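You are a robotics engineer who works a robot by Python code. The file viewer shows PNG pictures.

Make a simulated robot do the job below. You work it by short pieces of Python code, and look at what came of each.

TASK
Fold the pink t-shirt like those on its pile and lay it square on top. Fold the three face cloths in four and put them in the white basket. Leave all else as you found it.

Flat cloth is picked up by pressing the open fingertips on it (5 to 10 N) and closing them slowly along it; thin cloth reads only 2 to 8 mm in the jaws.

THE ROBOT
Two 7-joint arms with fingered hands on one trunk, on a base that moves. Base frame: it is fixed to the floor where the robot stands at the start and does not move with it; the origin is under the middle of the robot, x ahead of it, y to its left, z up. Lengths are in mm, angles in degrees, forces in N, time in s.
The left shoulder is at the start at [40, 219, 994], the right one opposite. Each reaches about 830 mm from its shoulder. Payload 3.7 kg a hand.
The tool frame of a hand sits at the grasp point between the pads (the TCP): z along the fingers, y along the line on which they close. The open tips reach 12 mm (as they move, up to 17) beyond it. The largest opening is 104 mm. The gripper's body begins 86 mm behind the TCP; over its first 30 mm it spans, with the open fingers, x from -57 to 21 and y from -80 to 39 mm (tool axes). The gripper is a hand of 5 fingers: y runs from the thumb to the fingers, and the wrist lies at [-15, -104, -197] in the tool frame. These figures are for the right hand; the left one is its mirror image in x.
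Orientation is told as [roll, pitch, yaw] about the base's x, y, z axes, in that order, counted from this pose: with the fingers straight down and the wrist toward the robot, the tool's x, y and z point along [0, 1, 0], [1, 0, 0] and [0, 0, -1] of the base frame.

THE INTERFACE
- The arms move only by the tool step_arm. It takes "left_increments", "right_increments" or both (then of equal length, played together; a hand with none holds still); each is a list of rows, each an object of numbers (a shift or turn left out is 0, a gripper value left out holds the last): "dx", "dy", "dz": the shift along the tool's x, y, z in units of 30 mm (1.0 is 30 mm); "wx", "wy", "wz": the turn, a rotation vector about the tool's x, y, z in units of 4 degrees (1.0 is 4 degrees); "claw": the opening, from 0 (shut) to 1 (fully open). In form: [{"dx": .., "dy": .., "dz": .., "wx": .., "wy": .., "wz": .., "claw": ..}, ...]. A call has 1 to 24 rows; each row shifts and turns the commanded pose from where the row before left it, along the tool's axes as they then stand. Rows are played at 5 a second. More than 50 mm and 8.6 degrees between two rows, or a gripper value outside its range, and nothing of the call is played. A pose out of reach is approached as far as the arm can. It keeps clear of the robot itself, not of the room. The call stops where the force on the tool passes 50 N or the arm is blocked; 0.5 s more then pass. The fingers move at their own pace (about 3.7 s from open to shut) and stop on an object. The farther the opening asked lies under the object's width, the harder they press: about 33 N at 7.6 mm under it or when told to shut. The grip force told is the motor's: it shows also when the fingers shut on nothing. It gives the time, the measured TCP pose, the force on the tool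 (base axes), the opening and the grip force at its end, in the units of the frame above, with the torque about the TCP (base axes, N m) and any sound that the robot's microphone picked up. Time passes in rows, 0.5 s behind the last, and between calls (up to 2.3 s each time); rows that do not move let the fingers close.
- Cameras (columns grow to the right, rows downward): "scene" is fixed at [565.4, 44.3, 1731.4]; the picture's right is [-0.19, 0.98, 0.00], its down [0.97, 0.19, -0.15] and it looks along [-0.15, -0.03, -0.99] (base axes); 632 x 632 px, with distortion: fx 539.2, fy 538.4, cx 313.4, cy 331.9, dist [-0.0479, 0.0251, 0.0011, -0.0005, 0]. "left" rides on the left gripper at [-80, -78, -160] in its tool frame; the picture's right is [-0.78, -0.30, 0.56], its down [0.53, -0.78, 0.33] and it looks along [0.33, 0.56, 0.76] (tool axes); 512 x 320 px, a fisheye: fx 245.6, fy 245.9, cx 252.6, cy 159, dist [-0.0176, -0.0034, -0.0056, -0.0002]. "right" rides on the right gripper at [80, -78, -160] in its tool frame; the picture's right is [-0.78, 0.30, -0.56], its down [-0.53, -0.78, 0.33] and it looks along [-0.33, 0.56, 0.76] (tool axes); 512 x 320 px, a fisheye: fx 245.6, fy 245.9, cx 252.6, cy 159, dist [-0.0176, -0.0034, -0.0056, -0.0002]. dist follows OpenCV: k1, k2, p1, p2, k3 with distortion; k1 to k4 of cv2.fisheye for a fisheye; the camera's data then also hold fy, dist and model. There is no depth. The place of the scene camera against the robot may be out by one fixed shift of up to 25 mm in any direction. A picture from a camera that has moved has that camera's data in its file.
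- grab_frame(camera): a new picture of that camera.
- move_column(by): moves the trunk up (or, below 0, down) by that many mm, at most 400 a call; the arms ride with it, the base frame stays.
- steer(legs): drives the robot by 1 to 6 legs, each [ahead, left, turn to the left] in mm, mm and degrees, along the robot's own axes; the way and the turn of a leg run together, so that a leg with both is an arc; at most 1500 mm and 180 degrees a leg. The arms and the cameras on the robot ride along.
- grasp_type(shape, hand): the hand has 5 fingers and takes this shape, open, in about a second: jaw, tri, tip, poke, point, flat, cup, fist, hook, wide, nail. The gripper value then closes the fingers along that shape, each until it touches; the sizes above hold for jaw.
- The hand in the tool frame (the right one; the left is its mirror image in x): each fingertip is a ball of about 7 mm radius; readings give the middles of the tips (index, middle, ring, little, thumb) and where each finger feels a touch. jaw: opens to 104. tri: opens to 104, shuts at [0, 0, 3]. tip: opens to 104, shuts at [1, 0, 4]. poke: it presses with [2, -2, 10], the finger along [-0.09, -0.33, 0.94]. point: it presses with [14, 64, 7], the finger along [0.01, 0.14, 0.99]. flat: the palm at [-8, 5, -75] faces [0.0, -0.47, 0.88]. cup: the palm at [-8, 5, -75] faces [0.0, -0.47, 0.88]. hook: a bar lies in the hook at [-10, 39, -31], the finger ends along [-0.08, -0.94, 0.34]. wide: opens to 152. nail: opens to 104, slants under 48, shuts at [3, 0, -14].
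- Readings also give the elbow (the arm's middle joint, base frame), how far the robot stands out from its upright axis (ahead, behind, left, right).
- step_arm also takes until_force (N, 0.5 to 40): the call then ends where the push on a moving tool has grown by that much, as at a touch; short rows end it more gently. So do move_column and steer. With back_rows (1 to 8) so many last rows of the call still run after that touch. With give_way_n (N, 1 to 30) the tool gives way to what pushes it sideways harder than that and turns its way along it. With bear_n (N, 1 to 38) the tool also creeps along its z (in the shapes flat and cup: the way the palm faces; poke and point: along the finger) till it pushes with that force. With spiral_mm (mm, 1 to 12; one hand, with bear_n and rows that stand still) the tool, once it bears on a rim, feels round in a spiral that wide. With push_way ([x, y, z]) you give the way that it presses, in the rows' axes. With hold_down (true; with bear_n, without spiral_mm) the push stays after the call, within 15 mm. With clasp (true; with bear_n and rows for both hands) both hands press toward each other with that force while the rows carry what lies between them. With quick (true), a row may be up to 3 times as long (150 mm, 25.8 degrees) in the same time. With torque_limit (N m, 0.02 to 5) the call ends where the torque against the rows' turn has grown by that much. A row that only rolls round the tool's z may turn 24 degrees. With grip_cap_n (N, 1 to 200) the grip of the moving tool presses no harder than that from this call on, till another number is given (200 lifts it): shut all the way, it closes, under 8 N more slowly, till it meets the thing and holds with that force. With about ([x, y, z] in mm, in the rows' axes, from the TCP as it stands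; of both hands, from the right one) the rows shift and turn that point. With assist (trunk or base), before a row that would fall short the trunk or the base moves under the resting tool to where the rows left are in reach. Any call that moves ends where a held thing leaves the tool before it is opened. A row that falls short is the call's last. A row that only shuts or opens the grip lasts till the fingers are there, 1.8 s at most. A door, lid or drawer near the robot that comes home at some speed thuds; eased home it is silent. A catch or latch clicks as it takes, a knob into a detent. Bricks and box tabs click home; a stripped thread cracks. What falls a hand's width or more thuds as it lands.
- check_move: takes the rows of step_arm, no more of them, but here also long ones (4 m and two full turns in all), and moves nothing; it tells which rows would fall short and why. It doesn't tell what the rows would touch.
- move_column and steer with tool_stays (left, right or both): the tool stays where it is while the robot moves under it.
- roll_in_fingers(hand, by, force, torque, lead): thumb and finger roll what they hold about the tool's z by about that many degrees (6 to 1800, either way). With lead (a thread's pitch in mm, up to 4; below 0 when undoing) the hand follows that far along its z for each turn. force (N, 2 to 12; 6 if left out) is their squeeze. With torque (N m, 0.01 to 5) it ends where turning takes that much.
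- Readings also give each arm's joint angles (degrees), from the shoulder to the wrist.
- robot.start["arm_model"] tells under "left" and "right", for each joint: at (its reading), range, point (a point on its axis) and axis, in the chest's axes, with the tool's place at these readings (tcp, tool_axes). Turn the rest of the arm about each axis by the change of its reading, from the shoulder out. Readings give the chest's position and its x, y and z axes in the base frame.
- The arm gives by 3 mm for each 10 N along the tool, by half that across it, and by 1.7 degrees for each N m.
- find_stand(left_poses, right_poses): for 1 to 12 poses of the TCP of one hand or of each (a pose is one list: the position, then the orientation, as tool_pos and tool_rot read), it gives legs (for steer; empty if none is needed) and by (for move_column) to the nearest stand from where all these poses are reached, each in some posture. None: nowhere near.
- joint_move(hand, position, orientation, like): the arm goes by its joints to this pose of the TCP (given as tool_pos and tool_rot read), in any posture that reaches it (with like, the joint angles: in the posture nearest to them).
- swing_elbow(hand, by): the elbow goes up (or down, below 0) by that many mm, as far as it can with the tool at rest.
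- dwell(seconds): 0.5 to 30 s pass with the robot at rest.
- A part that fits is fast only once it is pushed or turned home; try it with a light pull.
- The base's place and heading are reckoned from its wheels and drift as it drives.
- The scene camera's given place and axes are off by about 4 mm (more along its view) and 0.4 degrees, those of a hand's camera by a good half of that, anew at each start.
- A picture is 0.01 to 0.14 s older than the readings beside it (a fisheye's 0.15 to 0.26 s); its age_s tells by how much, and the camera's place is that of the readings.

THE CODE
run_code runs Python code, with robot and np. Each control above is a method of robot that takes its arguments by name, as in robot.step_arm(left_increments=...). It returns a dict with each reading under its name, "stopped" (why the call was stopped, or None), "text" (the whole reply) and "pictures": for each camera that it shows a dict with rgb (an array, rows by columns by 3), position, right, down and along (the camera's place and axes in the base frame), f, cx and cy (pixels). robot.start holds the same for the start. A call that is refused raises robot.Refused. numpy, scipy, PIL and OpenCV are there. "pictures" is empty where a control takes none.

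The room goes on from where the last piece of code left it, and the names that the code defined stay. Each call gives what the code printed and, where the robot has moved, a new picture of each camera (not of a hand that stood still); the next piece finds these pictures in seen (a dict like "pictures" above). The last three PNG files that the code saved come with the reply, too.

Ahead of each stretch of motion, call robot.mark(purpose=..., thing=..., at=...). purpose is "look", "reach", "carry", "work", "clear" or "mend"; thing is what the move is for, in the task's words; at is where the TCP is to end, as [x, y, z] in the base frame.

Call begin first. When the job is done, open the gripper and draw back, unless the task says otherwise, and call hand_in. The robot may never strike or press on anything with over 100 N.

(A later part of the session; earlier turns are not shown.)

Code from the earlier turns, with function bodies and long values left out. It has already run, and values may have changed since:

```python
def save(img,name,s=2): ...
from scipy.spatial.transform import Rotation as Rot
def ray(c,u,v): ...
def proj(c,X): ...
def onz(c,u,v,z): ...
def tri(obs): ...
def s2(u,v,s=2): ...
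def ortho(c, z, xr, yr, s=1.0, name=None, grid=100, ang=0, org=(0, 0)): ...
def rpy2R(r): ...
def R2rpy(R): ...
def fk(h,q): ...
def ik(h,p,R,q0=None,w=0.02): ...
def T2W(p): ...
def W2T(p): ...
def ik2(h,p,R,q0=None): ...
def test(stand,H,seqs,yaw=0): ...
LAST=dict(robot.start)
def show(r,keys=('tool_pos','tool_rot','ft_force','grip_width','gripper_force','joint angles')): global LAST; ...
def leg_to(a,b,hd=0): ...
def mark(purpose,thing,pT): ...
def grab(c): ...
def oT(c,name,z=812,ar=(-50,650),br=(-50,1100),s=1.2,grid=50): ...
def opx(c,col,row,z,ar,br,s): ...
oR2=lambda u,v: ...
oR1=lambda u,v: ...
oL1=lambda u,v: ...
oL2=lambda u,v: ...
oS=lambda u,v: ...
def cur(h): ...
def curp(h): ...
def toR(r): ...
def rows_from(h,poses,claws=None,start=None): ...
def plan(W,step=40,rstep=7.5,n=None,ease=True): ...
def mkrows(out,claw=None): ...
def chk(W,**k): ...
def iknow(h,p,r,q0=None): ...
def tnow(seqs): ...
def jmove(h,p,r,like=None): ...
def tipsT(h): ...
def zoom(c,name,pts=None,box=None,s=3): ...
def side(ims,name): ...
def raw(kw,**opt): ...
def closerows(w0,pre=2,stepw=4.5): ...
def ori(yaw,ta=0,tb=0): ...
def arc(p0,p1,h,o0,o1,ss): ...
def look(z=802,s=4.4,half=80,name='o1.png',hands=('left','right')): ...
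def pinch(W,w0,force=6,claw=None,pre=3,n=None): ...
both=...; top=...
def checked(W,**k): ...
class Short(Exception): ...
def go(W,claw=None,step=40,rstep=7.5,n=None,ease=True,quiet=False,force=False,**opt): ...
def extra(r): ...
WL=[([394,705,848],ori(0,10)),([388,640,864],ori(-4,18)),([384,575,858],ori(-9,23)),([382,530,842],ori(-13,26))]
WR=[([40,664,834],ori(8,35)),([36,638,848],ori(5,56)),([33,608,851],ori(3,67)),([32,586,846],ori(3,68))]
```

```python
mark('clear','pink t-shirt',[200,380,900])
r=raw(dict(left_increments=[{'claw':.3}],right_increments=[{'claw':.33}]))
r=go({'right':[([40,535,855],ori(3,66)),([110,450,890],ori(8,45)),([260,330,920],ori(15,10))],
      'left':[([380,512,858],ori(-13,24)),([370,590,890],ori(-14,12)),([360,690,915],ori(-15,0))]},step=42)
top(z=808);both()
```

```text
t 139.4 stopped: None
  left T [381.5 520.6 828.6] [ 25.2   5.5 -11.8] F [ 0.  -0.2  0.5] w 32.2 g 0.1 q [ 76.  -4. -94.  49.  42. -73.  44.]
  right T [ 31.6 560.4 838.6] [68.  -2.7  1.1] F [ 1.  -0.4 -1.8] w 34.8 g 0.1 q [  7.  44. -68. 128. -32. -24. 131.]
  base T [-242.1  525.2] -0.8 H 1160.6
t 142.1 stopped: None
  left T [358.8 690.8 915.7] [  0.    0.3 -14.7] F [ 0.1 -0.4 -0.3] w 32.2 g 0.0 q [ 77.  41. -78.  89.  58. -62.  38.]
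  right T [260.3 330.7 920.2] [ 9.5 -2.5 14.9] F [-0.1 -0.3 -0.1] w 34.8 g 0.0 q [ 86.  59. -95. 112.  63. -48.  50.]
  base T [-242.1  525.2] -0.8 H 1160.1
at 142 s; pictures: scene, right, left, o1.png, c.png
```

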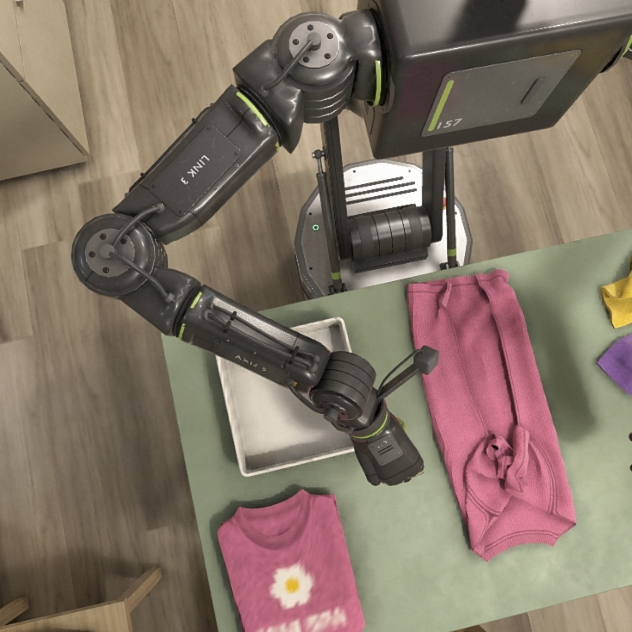

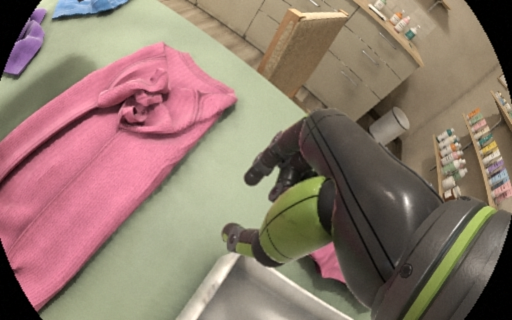

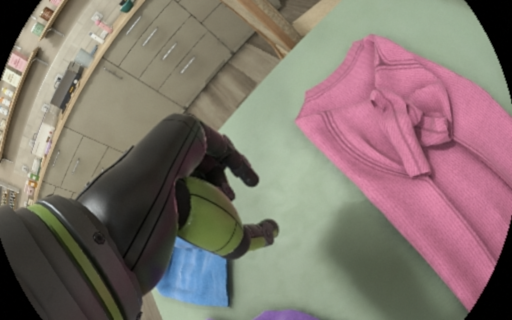

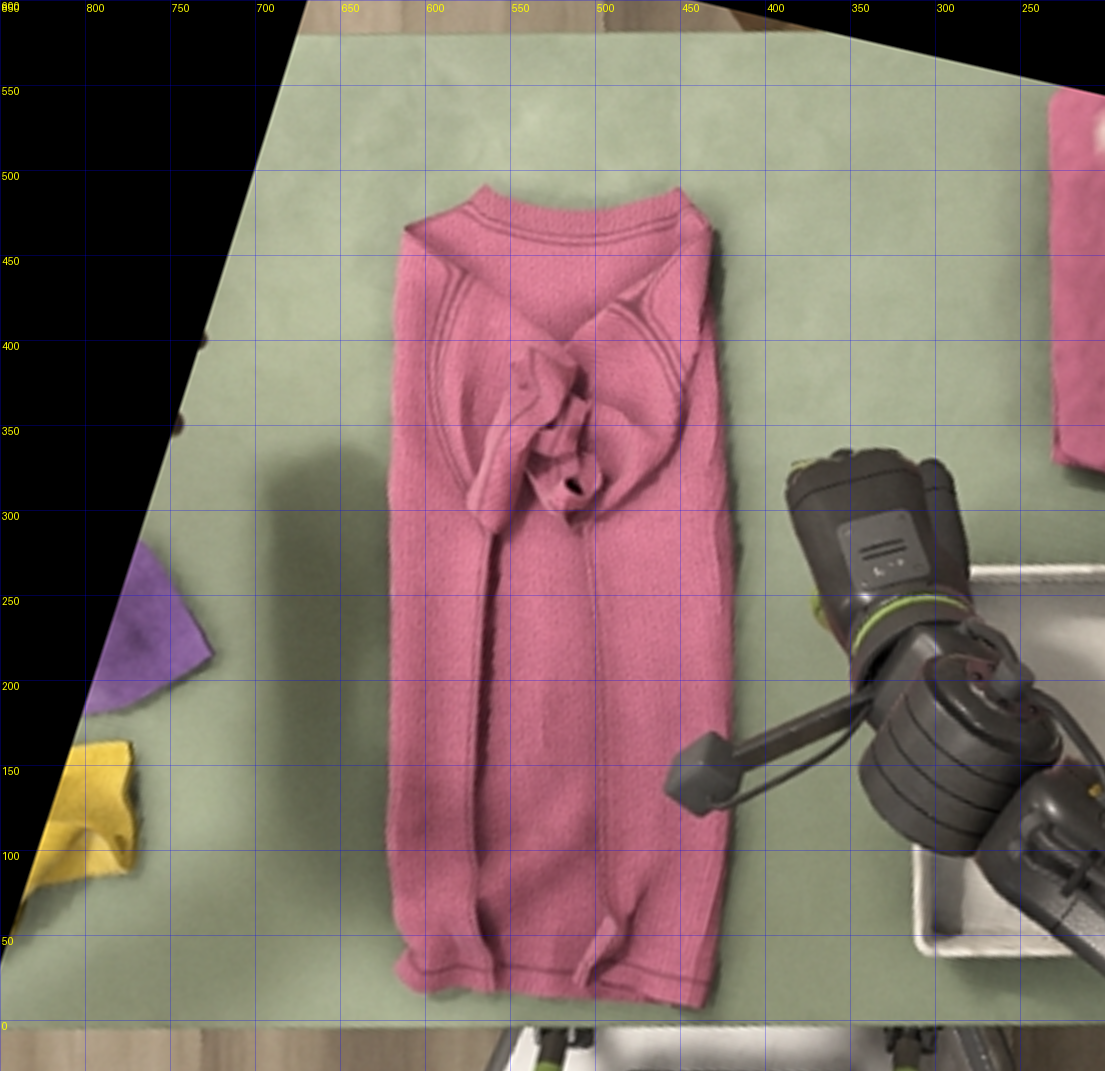

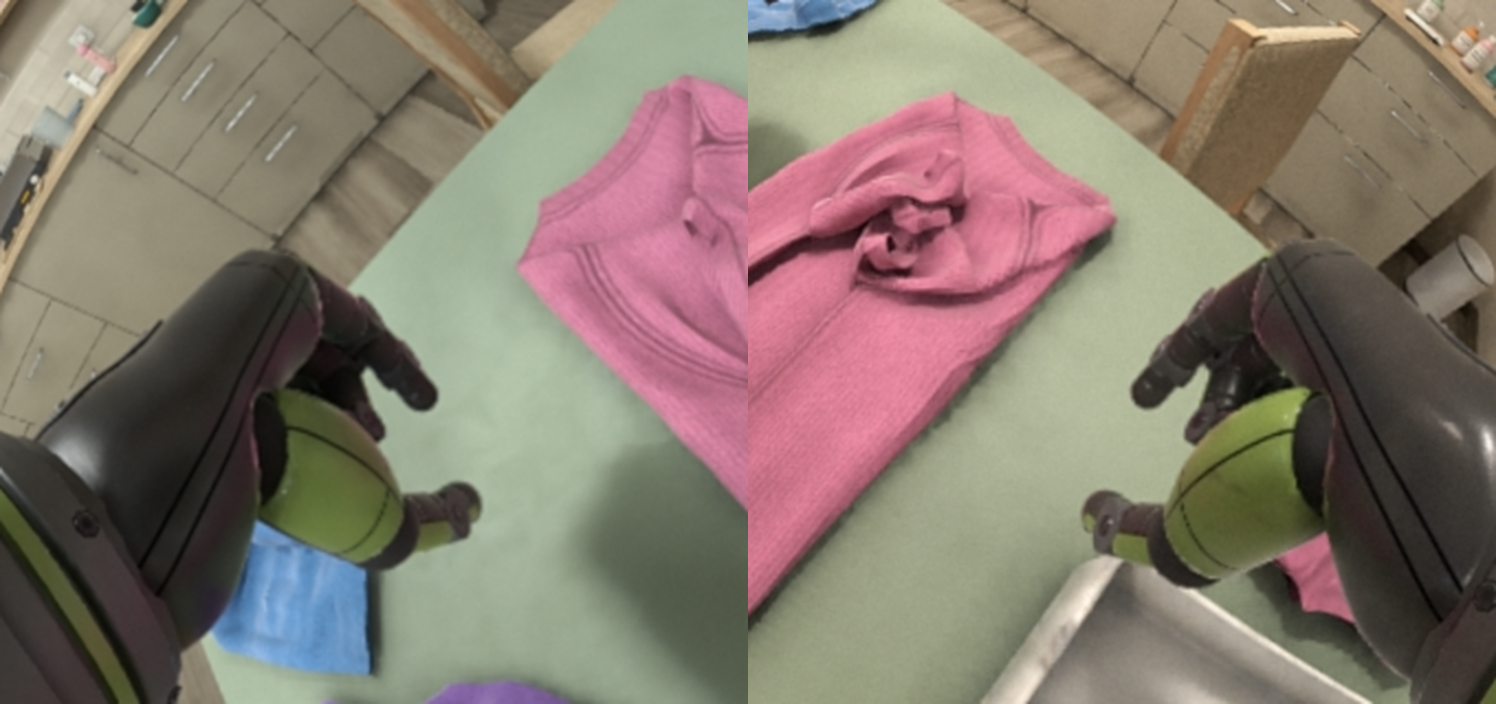

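```python
mark('reach','pink t-shirt (both shoulders)',[450,438,812])
r=go({'right':[([380,400,900],ori(6,14)),([449,436,852],ori(0,16))],
      'left':[([420,640,890],ori(-6,-10)),([463,608,852],ori(0,-16))]},claw=44,step=36)
look(z=808)
```

```text
t 144.9 stopped: None
  left T [464.2 608.1 852.1] [-15.8   0.    0. ] F [-0.2  0.1 -0.2] w 43.4 g 0.0 q [ 72.  16. -74.  48.  61. -47.  40.]
  right T [449.4 435.8 852.3] [16.2  0.2 -0.1] F [-0.1 -0.2 -0.4] w 42.9 g 0.0 q [ 78.  18. -91.  52.  71. -41.  46.]
  base T [-242.1  525.2] -0.8 H 1159.4
at 145 s; pictures: scene, right, left, o1.png
```

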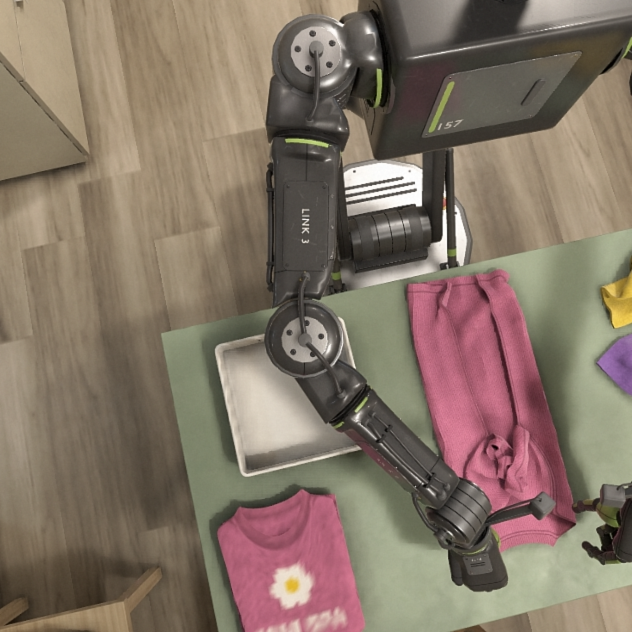

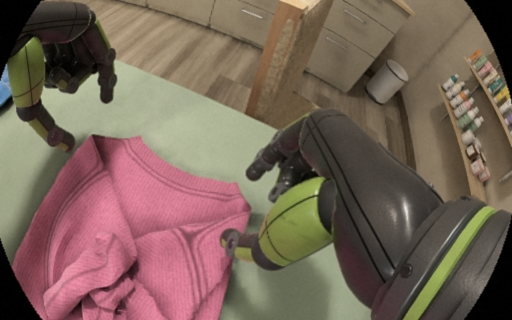

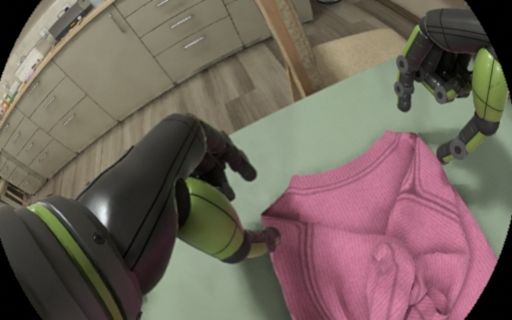

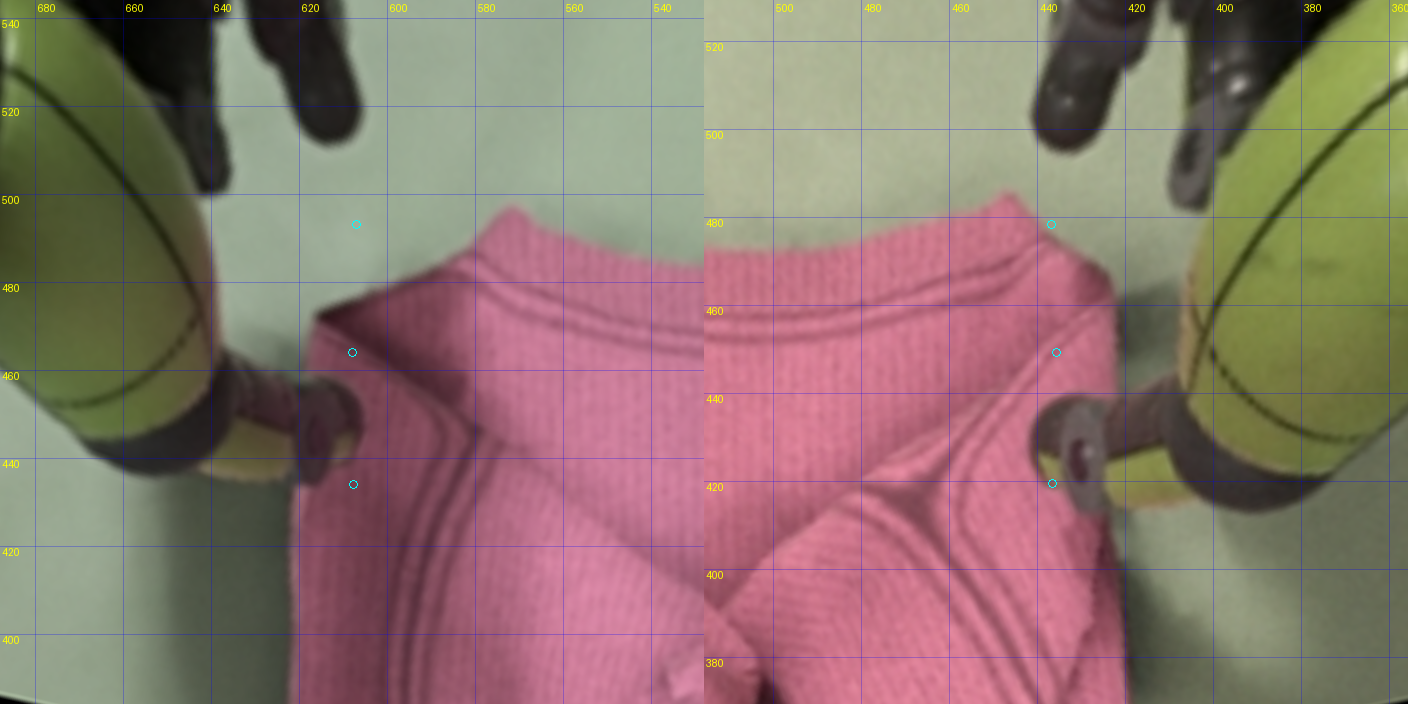

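```python
mark('work','pink t-shirt (pinch both shoulders)',[451,438,810])
r=pinch({'right':[([451,437,830],None),([451,437,815],None)],'left':[([460,604,832],None),([459,603,818],None)]},43,pre=4,force=8)
print(LAST['right_fingertips'],LAST['left_fingertips'])
r=go({'right':[([440,437,840],None)],'left':[([450,603,843],None)]},n=3)
top(z=808);both()
```

```text
t 151.9 stopped: None
  left T [458.2 597.6 809.8] [-16.1  -0.4  -0.1] F [-2.4  0.8  8.6] w 12.0 g 12.5 q [ 68.  13. -74.  42.  59. -41.  39.]
  right T [450.9 442.2 805.3] [16.3  0.  -0.1] F [-2.  -0.6  8.6] w 14.8 g 11.8 q [ 74.  13. -92.  42.  73. -35.  42.]
  base T [-242.1  525.2] -0.8 H 1160.0
[[0.6, 9.2, 2.1], [-7.9, -2.2, -57.4], [-25.2, -4.0, -64.7], [-36.8, -6.1, -70.0], [3.3, -5.5, 0.6]] [[-2.1, 7.4, 1.8], [8.1, -2.6, -57.8], [24.7, -3.9, -66.2], [37.0, -5.9, -70.2], [-2.1, -9.4, 1.1]]
t 153.0 stopped: None
  left T [450.2 603.3 837.5] [-15.9  -0.4  -0.1] F [ 0.3 -0.7 -0.6] w 11.4 g 12.1 q [ 69.  18. -74.  53.  56. -46.  45.]
  right T [440.2 436.  834.2] [16.   0.1 -0.2] F [ 0.1  0.1 -0.6] w 12.2 g 11.4 q [ 77.  19. -93.  54.  68. -39.  50.]
  base T [-242.   525.2] -0.8 H 1160.1
at 154 s; pictures: scene, right, left, o1.png, c.png
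```

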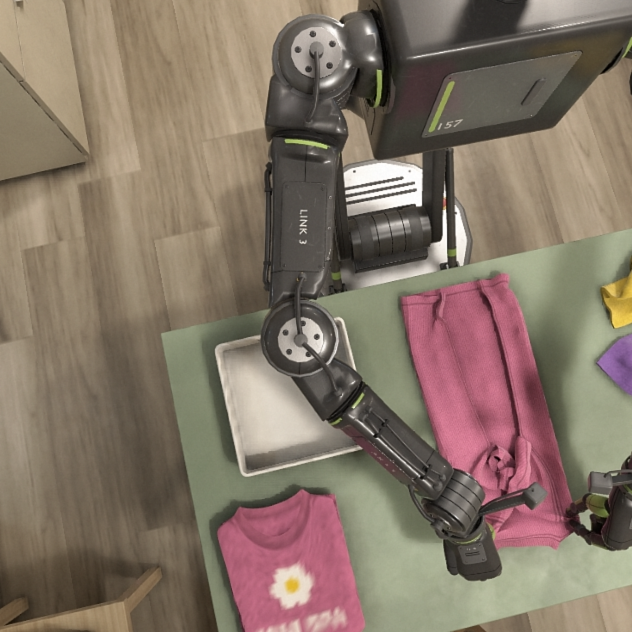

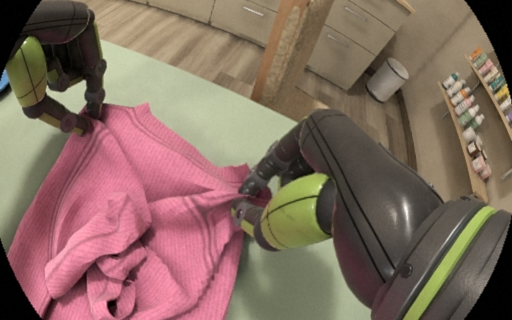

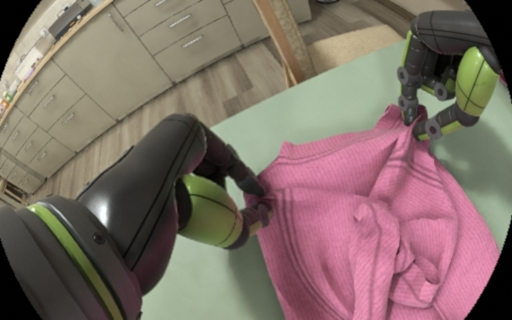

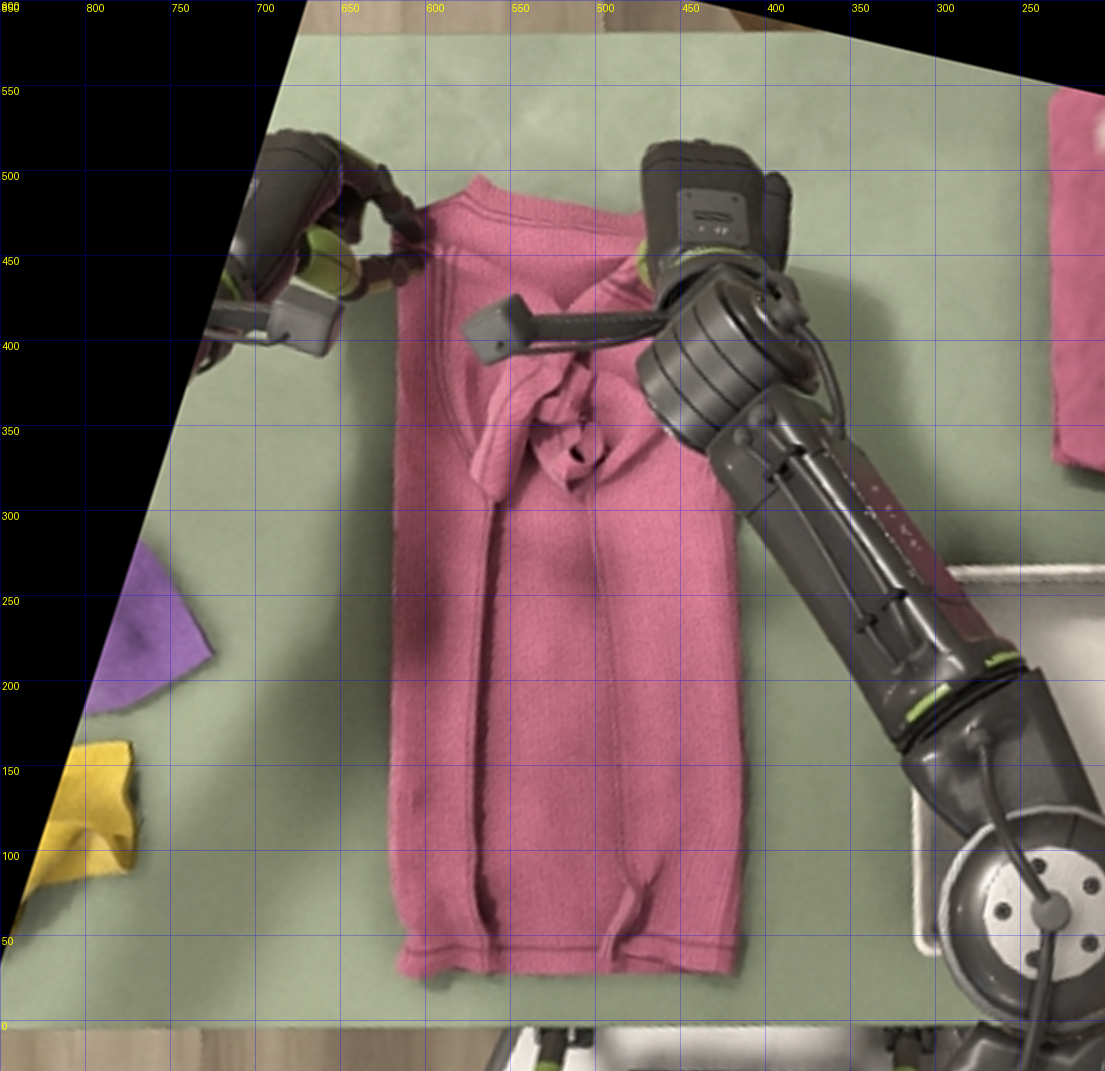

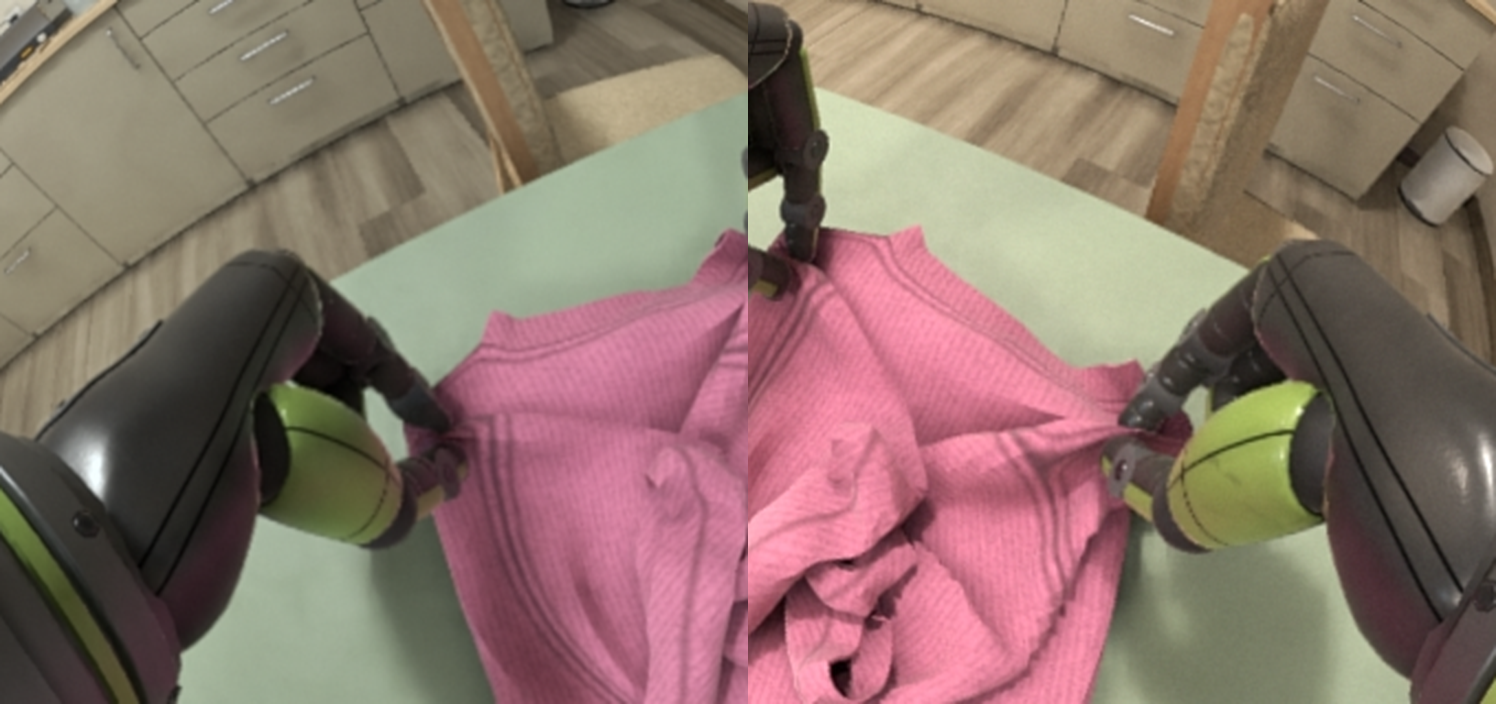

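```python
mark('work','pink t-shirt (fold in half)',[85,437,835])
r=go({'right':[([380,436,880],ori(0,16,-3)),([290,436,930],ori(0,16,-8))],'left':[([392,603,883],ori(0,-16,-3)),([303,603,933],ori(0,-16,-8))]},step=24)
r=robot.steer(legs=[[-60,0,0]]); show(r); extra(r)
top(z=808);both()
```

```text
t 156.6 stopped: None
  left T [302.8 603.4 932.6] [-16.4  -7.5   2.1] F [-0.1 -0.2 -0.2] w 11.4 g 12.2 q [ 68.  40. -73. 110.  37. -69.  78.]
  right T [289.8 435.9 929.6] [16.3 -7.6 -1.9] F [ 0.  -0.2 -0.8] w 12.2 g 12.3 q [ 84.  42. -93. 112.  40. -60.  90.]
  base T [-242.1  525.2] -0.8 H 1159.3
t 158.3 stopped: None
  left T [241.7 603.9 934.1] [-16.4  -7.5   2.1] F [ 0.1 -0.  -0.8] w 11.4 g 12.0 q [ 68.  40. -73. 110.  37. -69.  78.]
  right T [228.5 436.5 930.6] [16.3 -7.7 -1.9] F [-0.  -0.3 -0.4] w 12.2 g 11.9 q [ 84.  42. -93. 112.  40. -60.  90.]
  base T [-307.4  524.8] -0.7 H 1159.1
at 159 s; pictures: scene, right, left, o1.png, c.png
```

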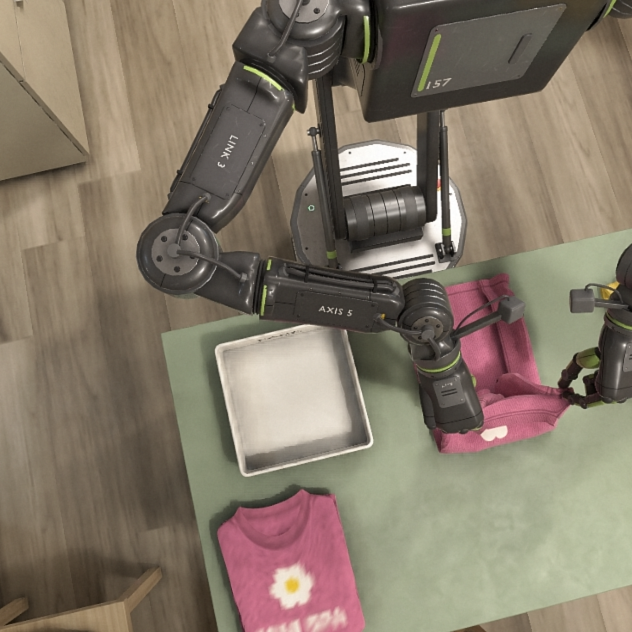

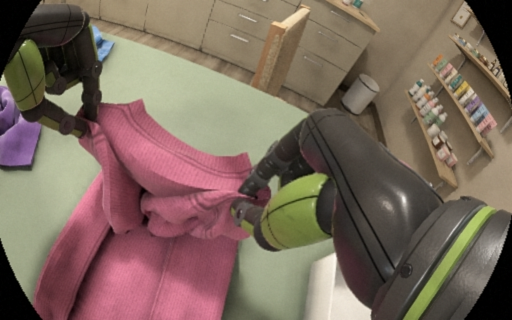

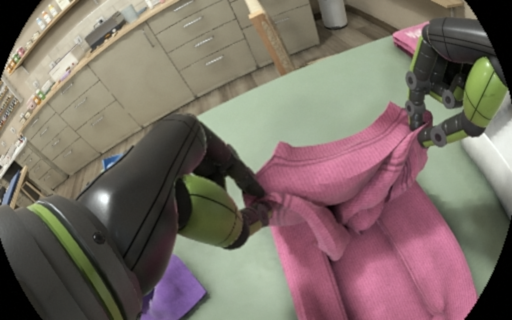

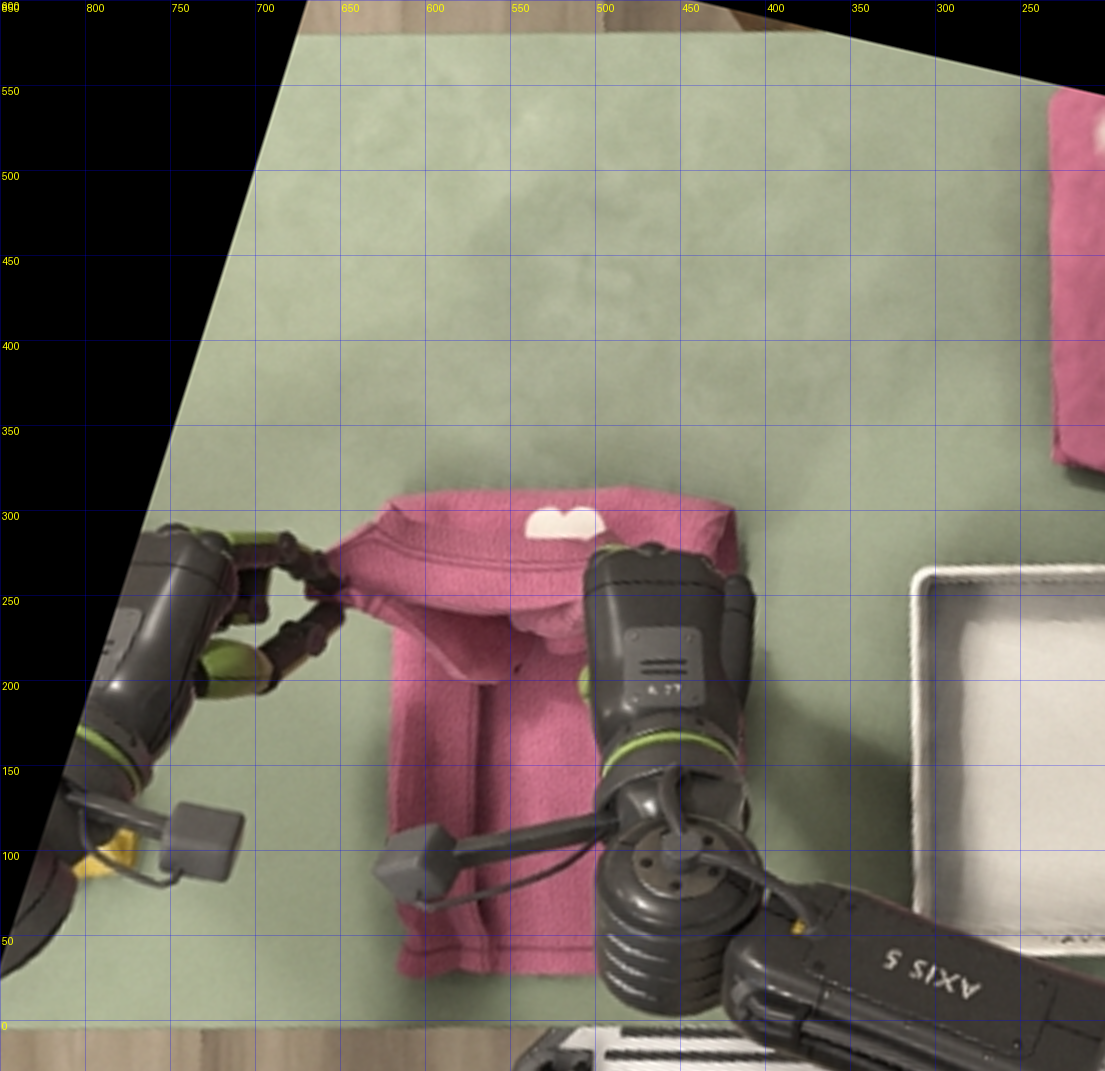

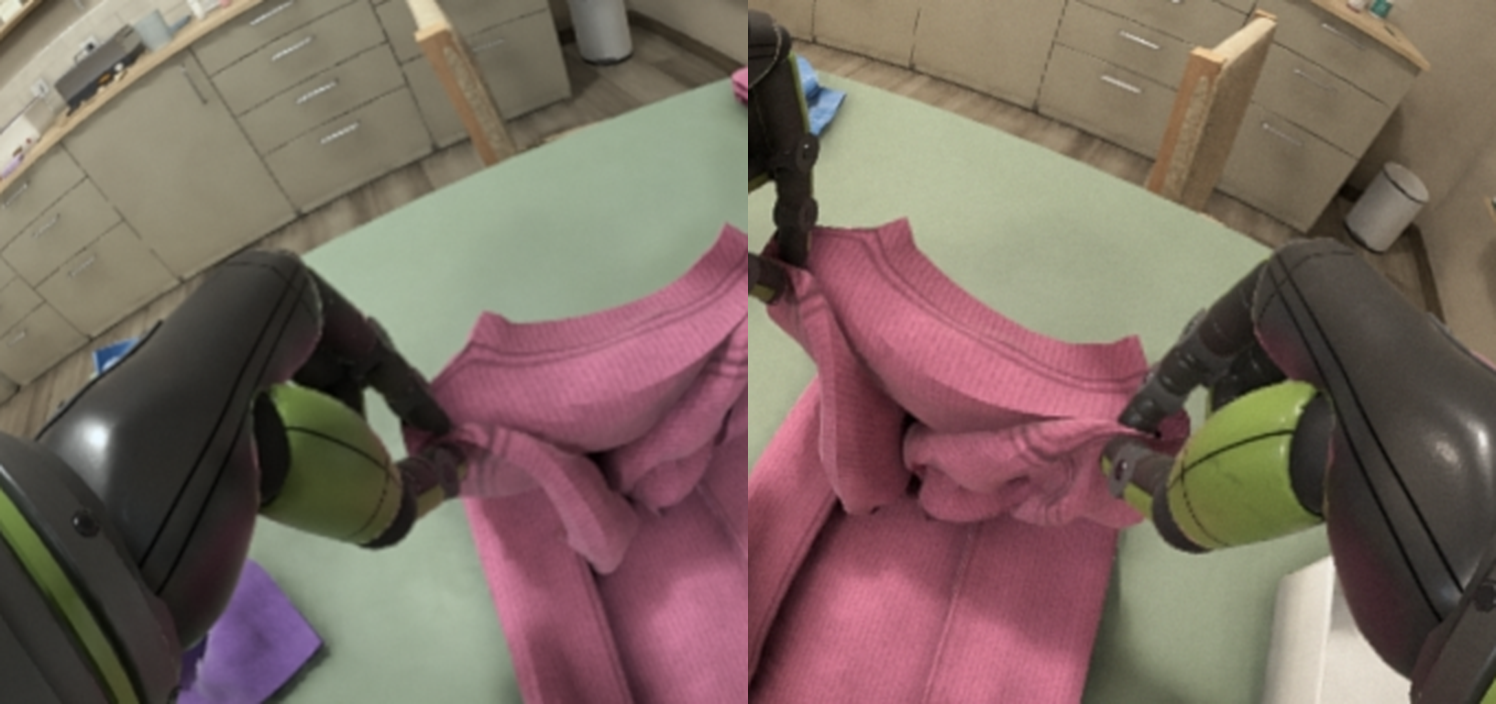

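```python
r=go({'right':[([165,436,905],ori(0,16,-22)),([100,436,868],ori(0,16,-38))],'left':[([178,603,908],ori(0,-16,-22)),([113,603,871],ori(0,-16,-38))]},step=20)
top(z=815);both()
```

```text
t 161.7 stopped: None
  left T [115.1 603.  869.7] [-20.2 -35.9  12.1] F [ 0.4 -0.4 -0.2] w 11.3 g 12.0 q [ 40.  41. -90. 132. -35. -87. 105.]
  right T [100.7 435.8 867.9] [ 20.  -35.9 -12. ] F [-1.1 -0.4 -0.1] w 12.1 g 11.3 q [  56.   41. -109.  133.  -32.  -94.  117.]
  base T [-307.2  524.9] -0.7 H 1158.8
at 162 s; pictures: scene, right, left, o1.png, c.png
```

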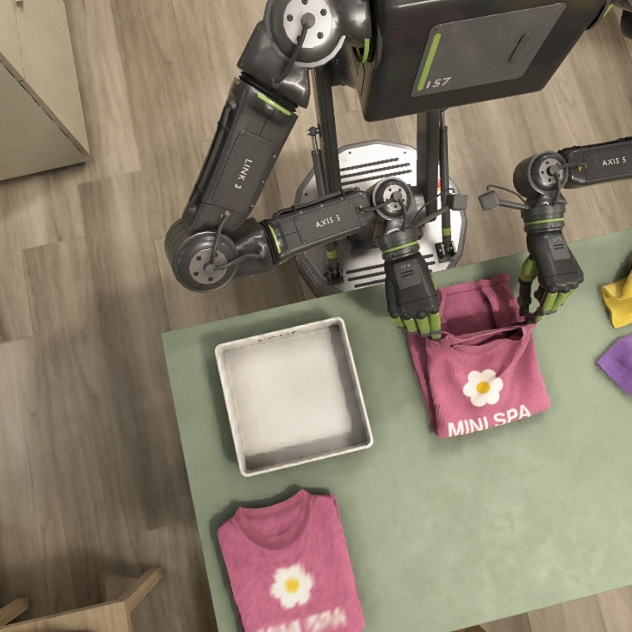

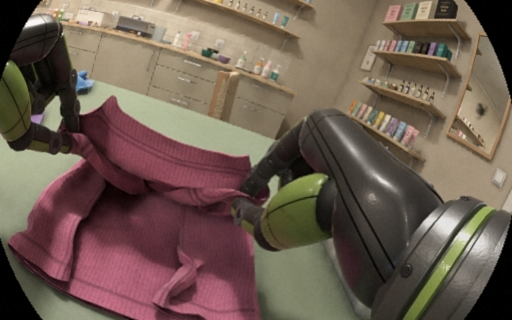

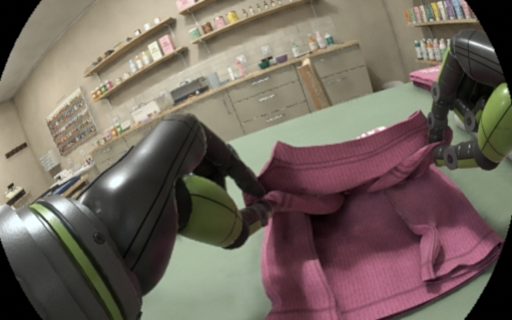

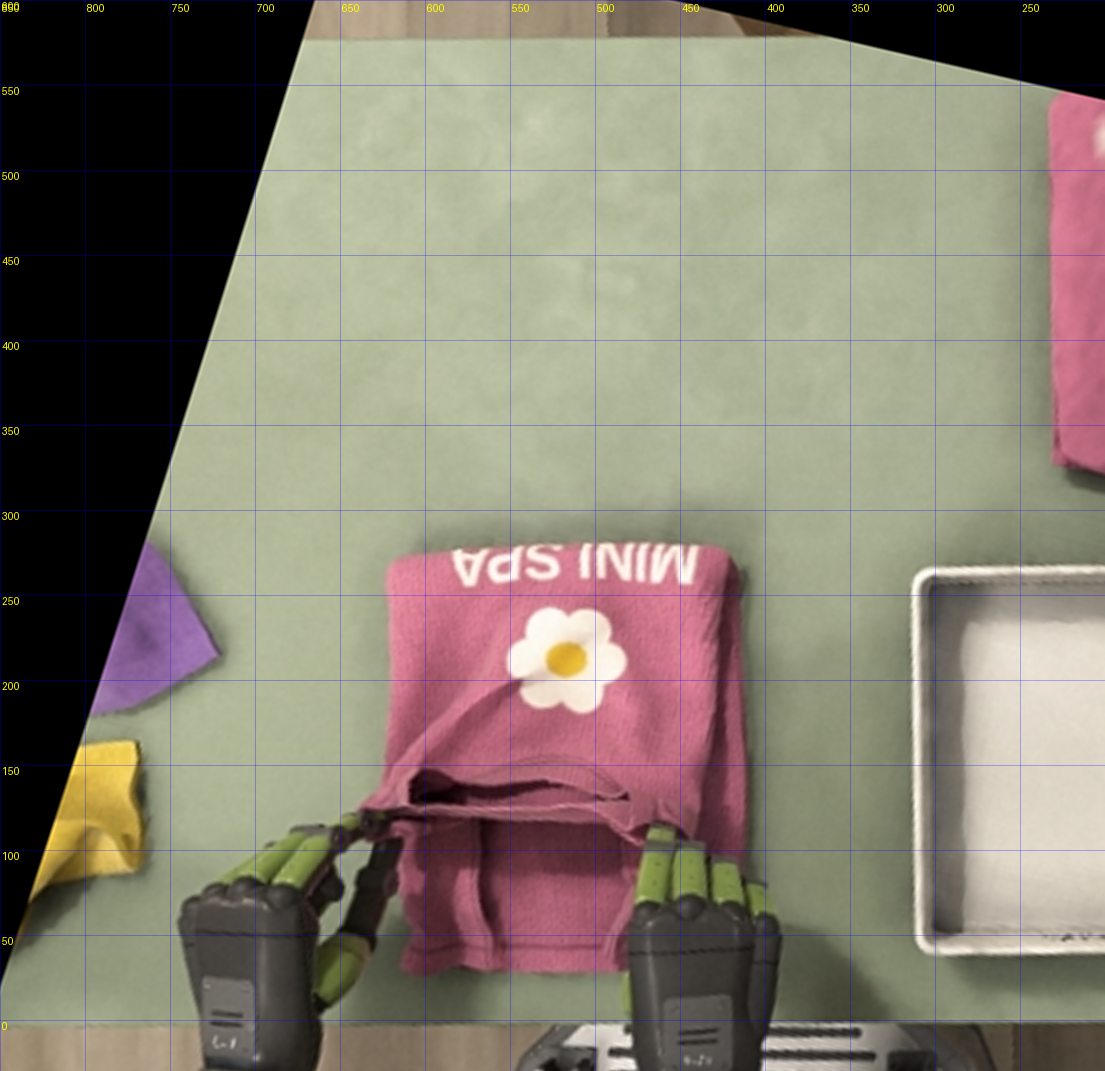

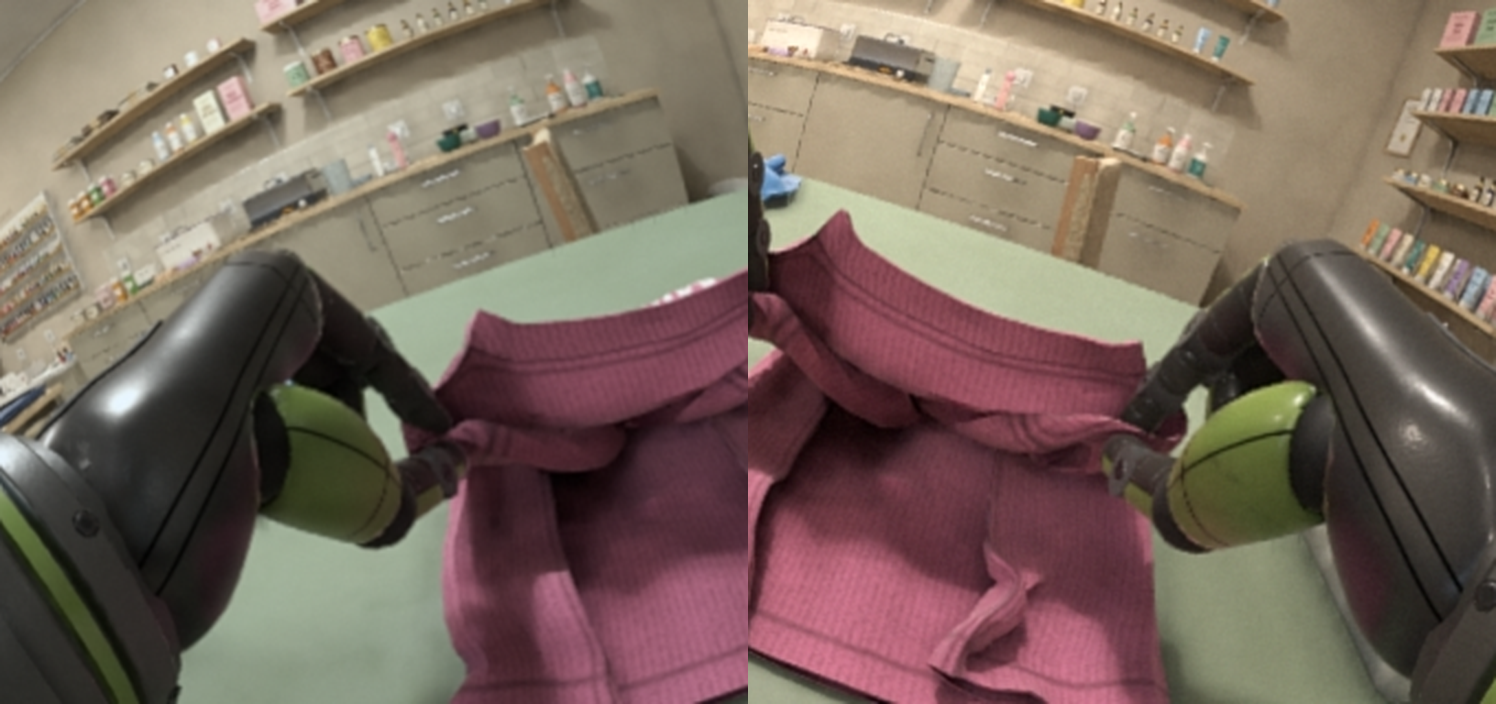

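```python
r=go({'right':[([80,431,856],ori(0,16,-46)),([64,429,838],ori(0,16,-53))],'left':[([93,598,859],ori(0,-16,-46)),([76,596,841],ori(0,-16,-53))]},step=14)
top(z=815);both()
```

```text
t 163.8 stopped: None
  left T [ 75.3 596.  840.8] [-25.6 -50.6  20.2] F [ 0.7 -0.7 -0.3] w 11.3 g 12.3 q [  31.   35. -100.  121.  -64.  -96.  113.]
  right T [ 63.7 429.3 837.6] [ 25.4 -50.5 -20. ] F [-1.7 -0.1  0. ] w 10.3 g 12.0 q [  41.   37. -113.  123.  -61. -102.  120.]
  base T [-307.2  524.9] -0.7 H 1158.6
at 164 s; pictures: scene, right, left, o1.png, c.png
```

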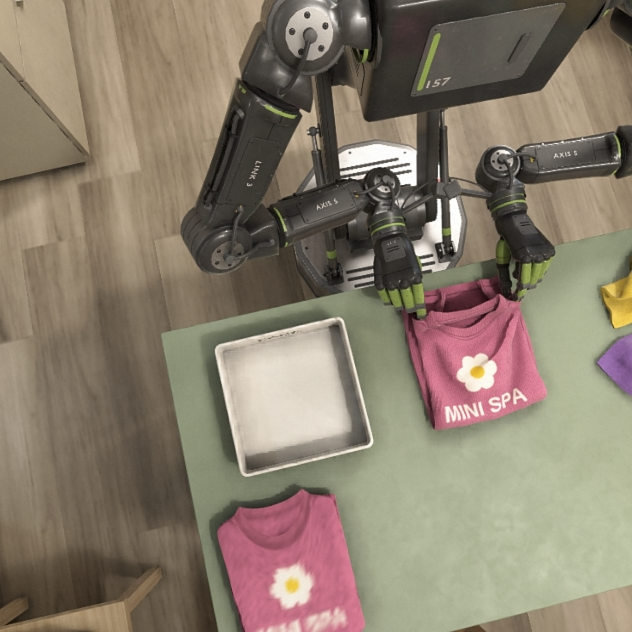

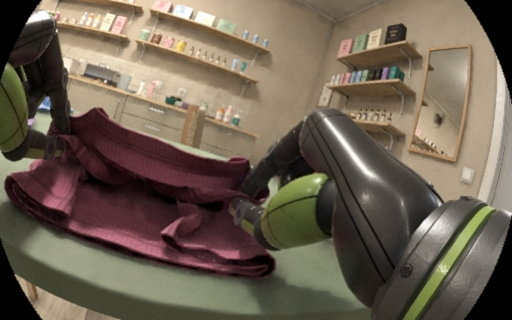

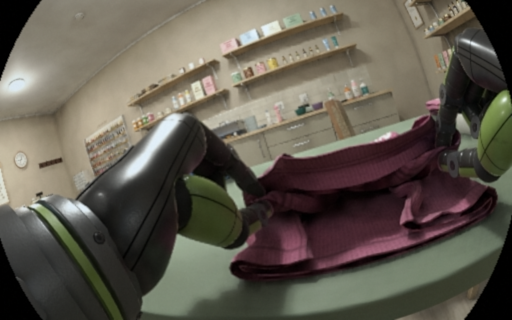

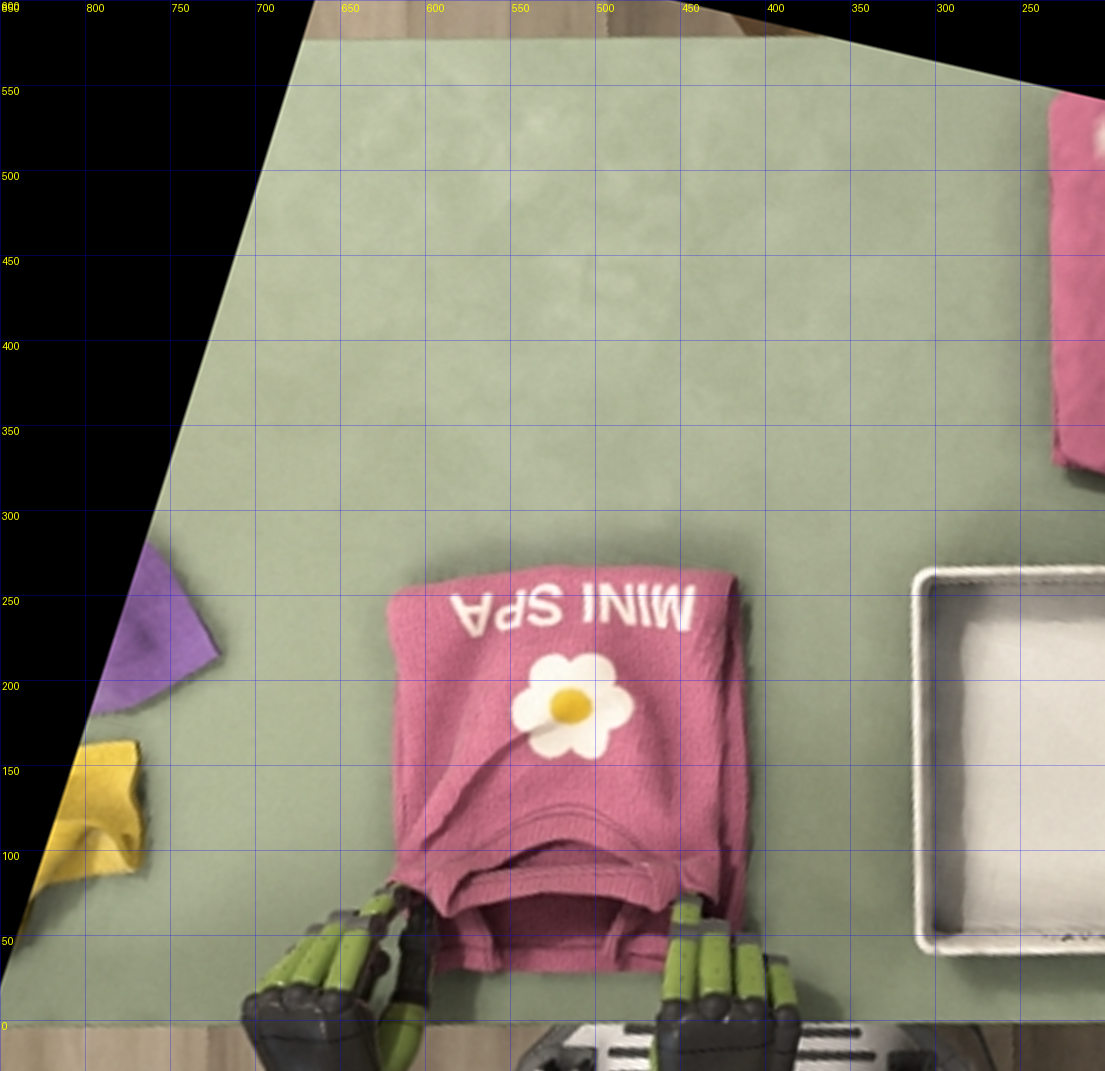

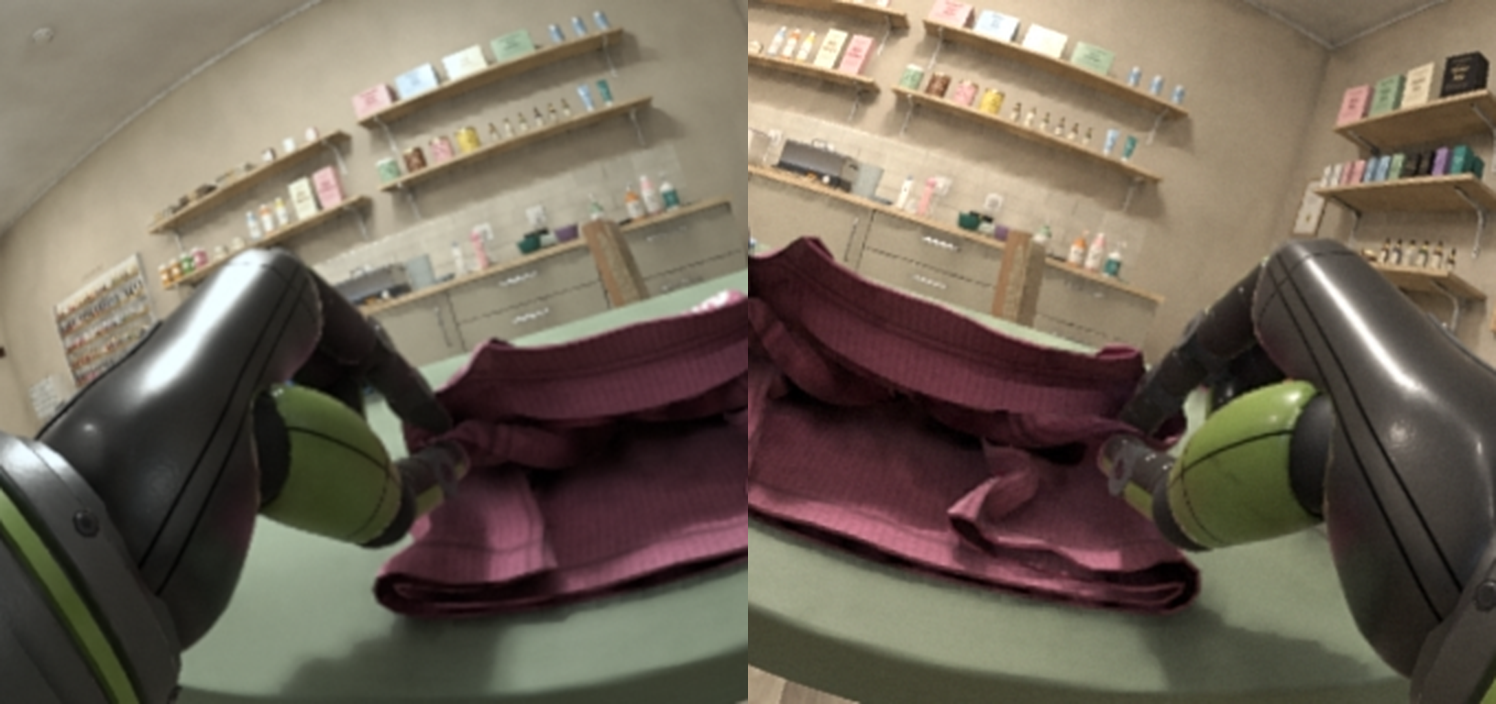

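```python
def yawed(R,y): return Rot.from_euler('z',y,degrees=True).as_matrix()@R
r=go({'right':[([35,428,829],yawed(ori(0,16,-53),6))],'left':[([55,598,832],yawed(ori(0,-16,-53),-6))]},step=10)
mark('clear','pink t-shirt',[10,400,880])
r=raw(dict(left_increments=[{'claw':.42}],right_increments=[{'claw':.42}]))
top(z=815);both()
```

```text
t 165.4 stopped: None
  left T [ 54.6 598.4 832.2] [-25.  -50.   13.8] F [ 0.9 -0.4 -0.3] w 11.3 g 12.2 q [  31.   39. -103.  123.  -67.  -92.  116.]
  right T [ 35.6 428.3 828.8] [ 25.4 -50.3 -14.3] F [-1.4 -0.2 -0.2] w 10.3 g 11.9 q [  37.   41. -114.  124.  -68.  -97.  121.]
  base T [-307.2  524.8] -0.7 H 1159.5
t 167.0 stopped: None
  left T [ 54.7 598.4 832.4] [-25.1 -50.   13.9] F [1.  0.  0.3] w 42.8 g 0.0 q [  31.   39. -103.  123.  -67.  -92.  116.]
  right T [ 35.9 428.1 830.6] [ 25.6 -50.4 -14.5] F [-0.  -0.8  4.8] w 42.9 g 0.1 q [  37.   41. -114.  124.  -68.  -97.  121.]
  base T [-307.2  524.8] -0.7 H 1159.5
at 167 s; pictures: scene, right, left, o1.png, c.png
```

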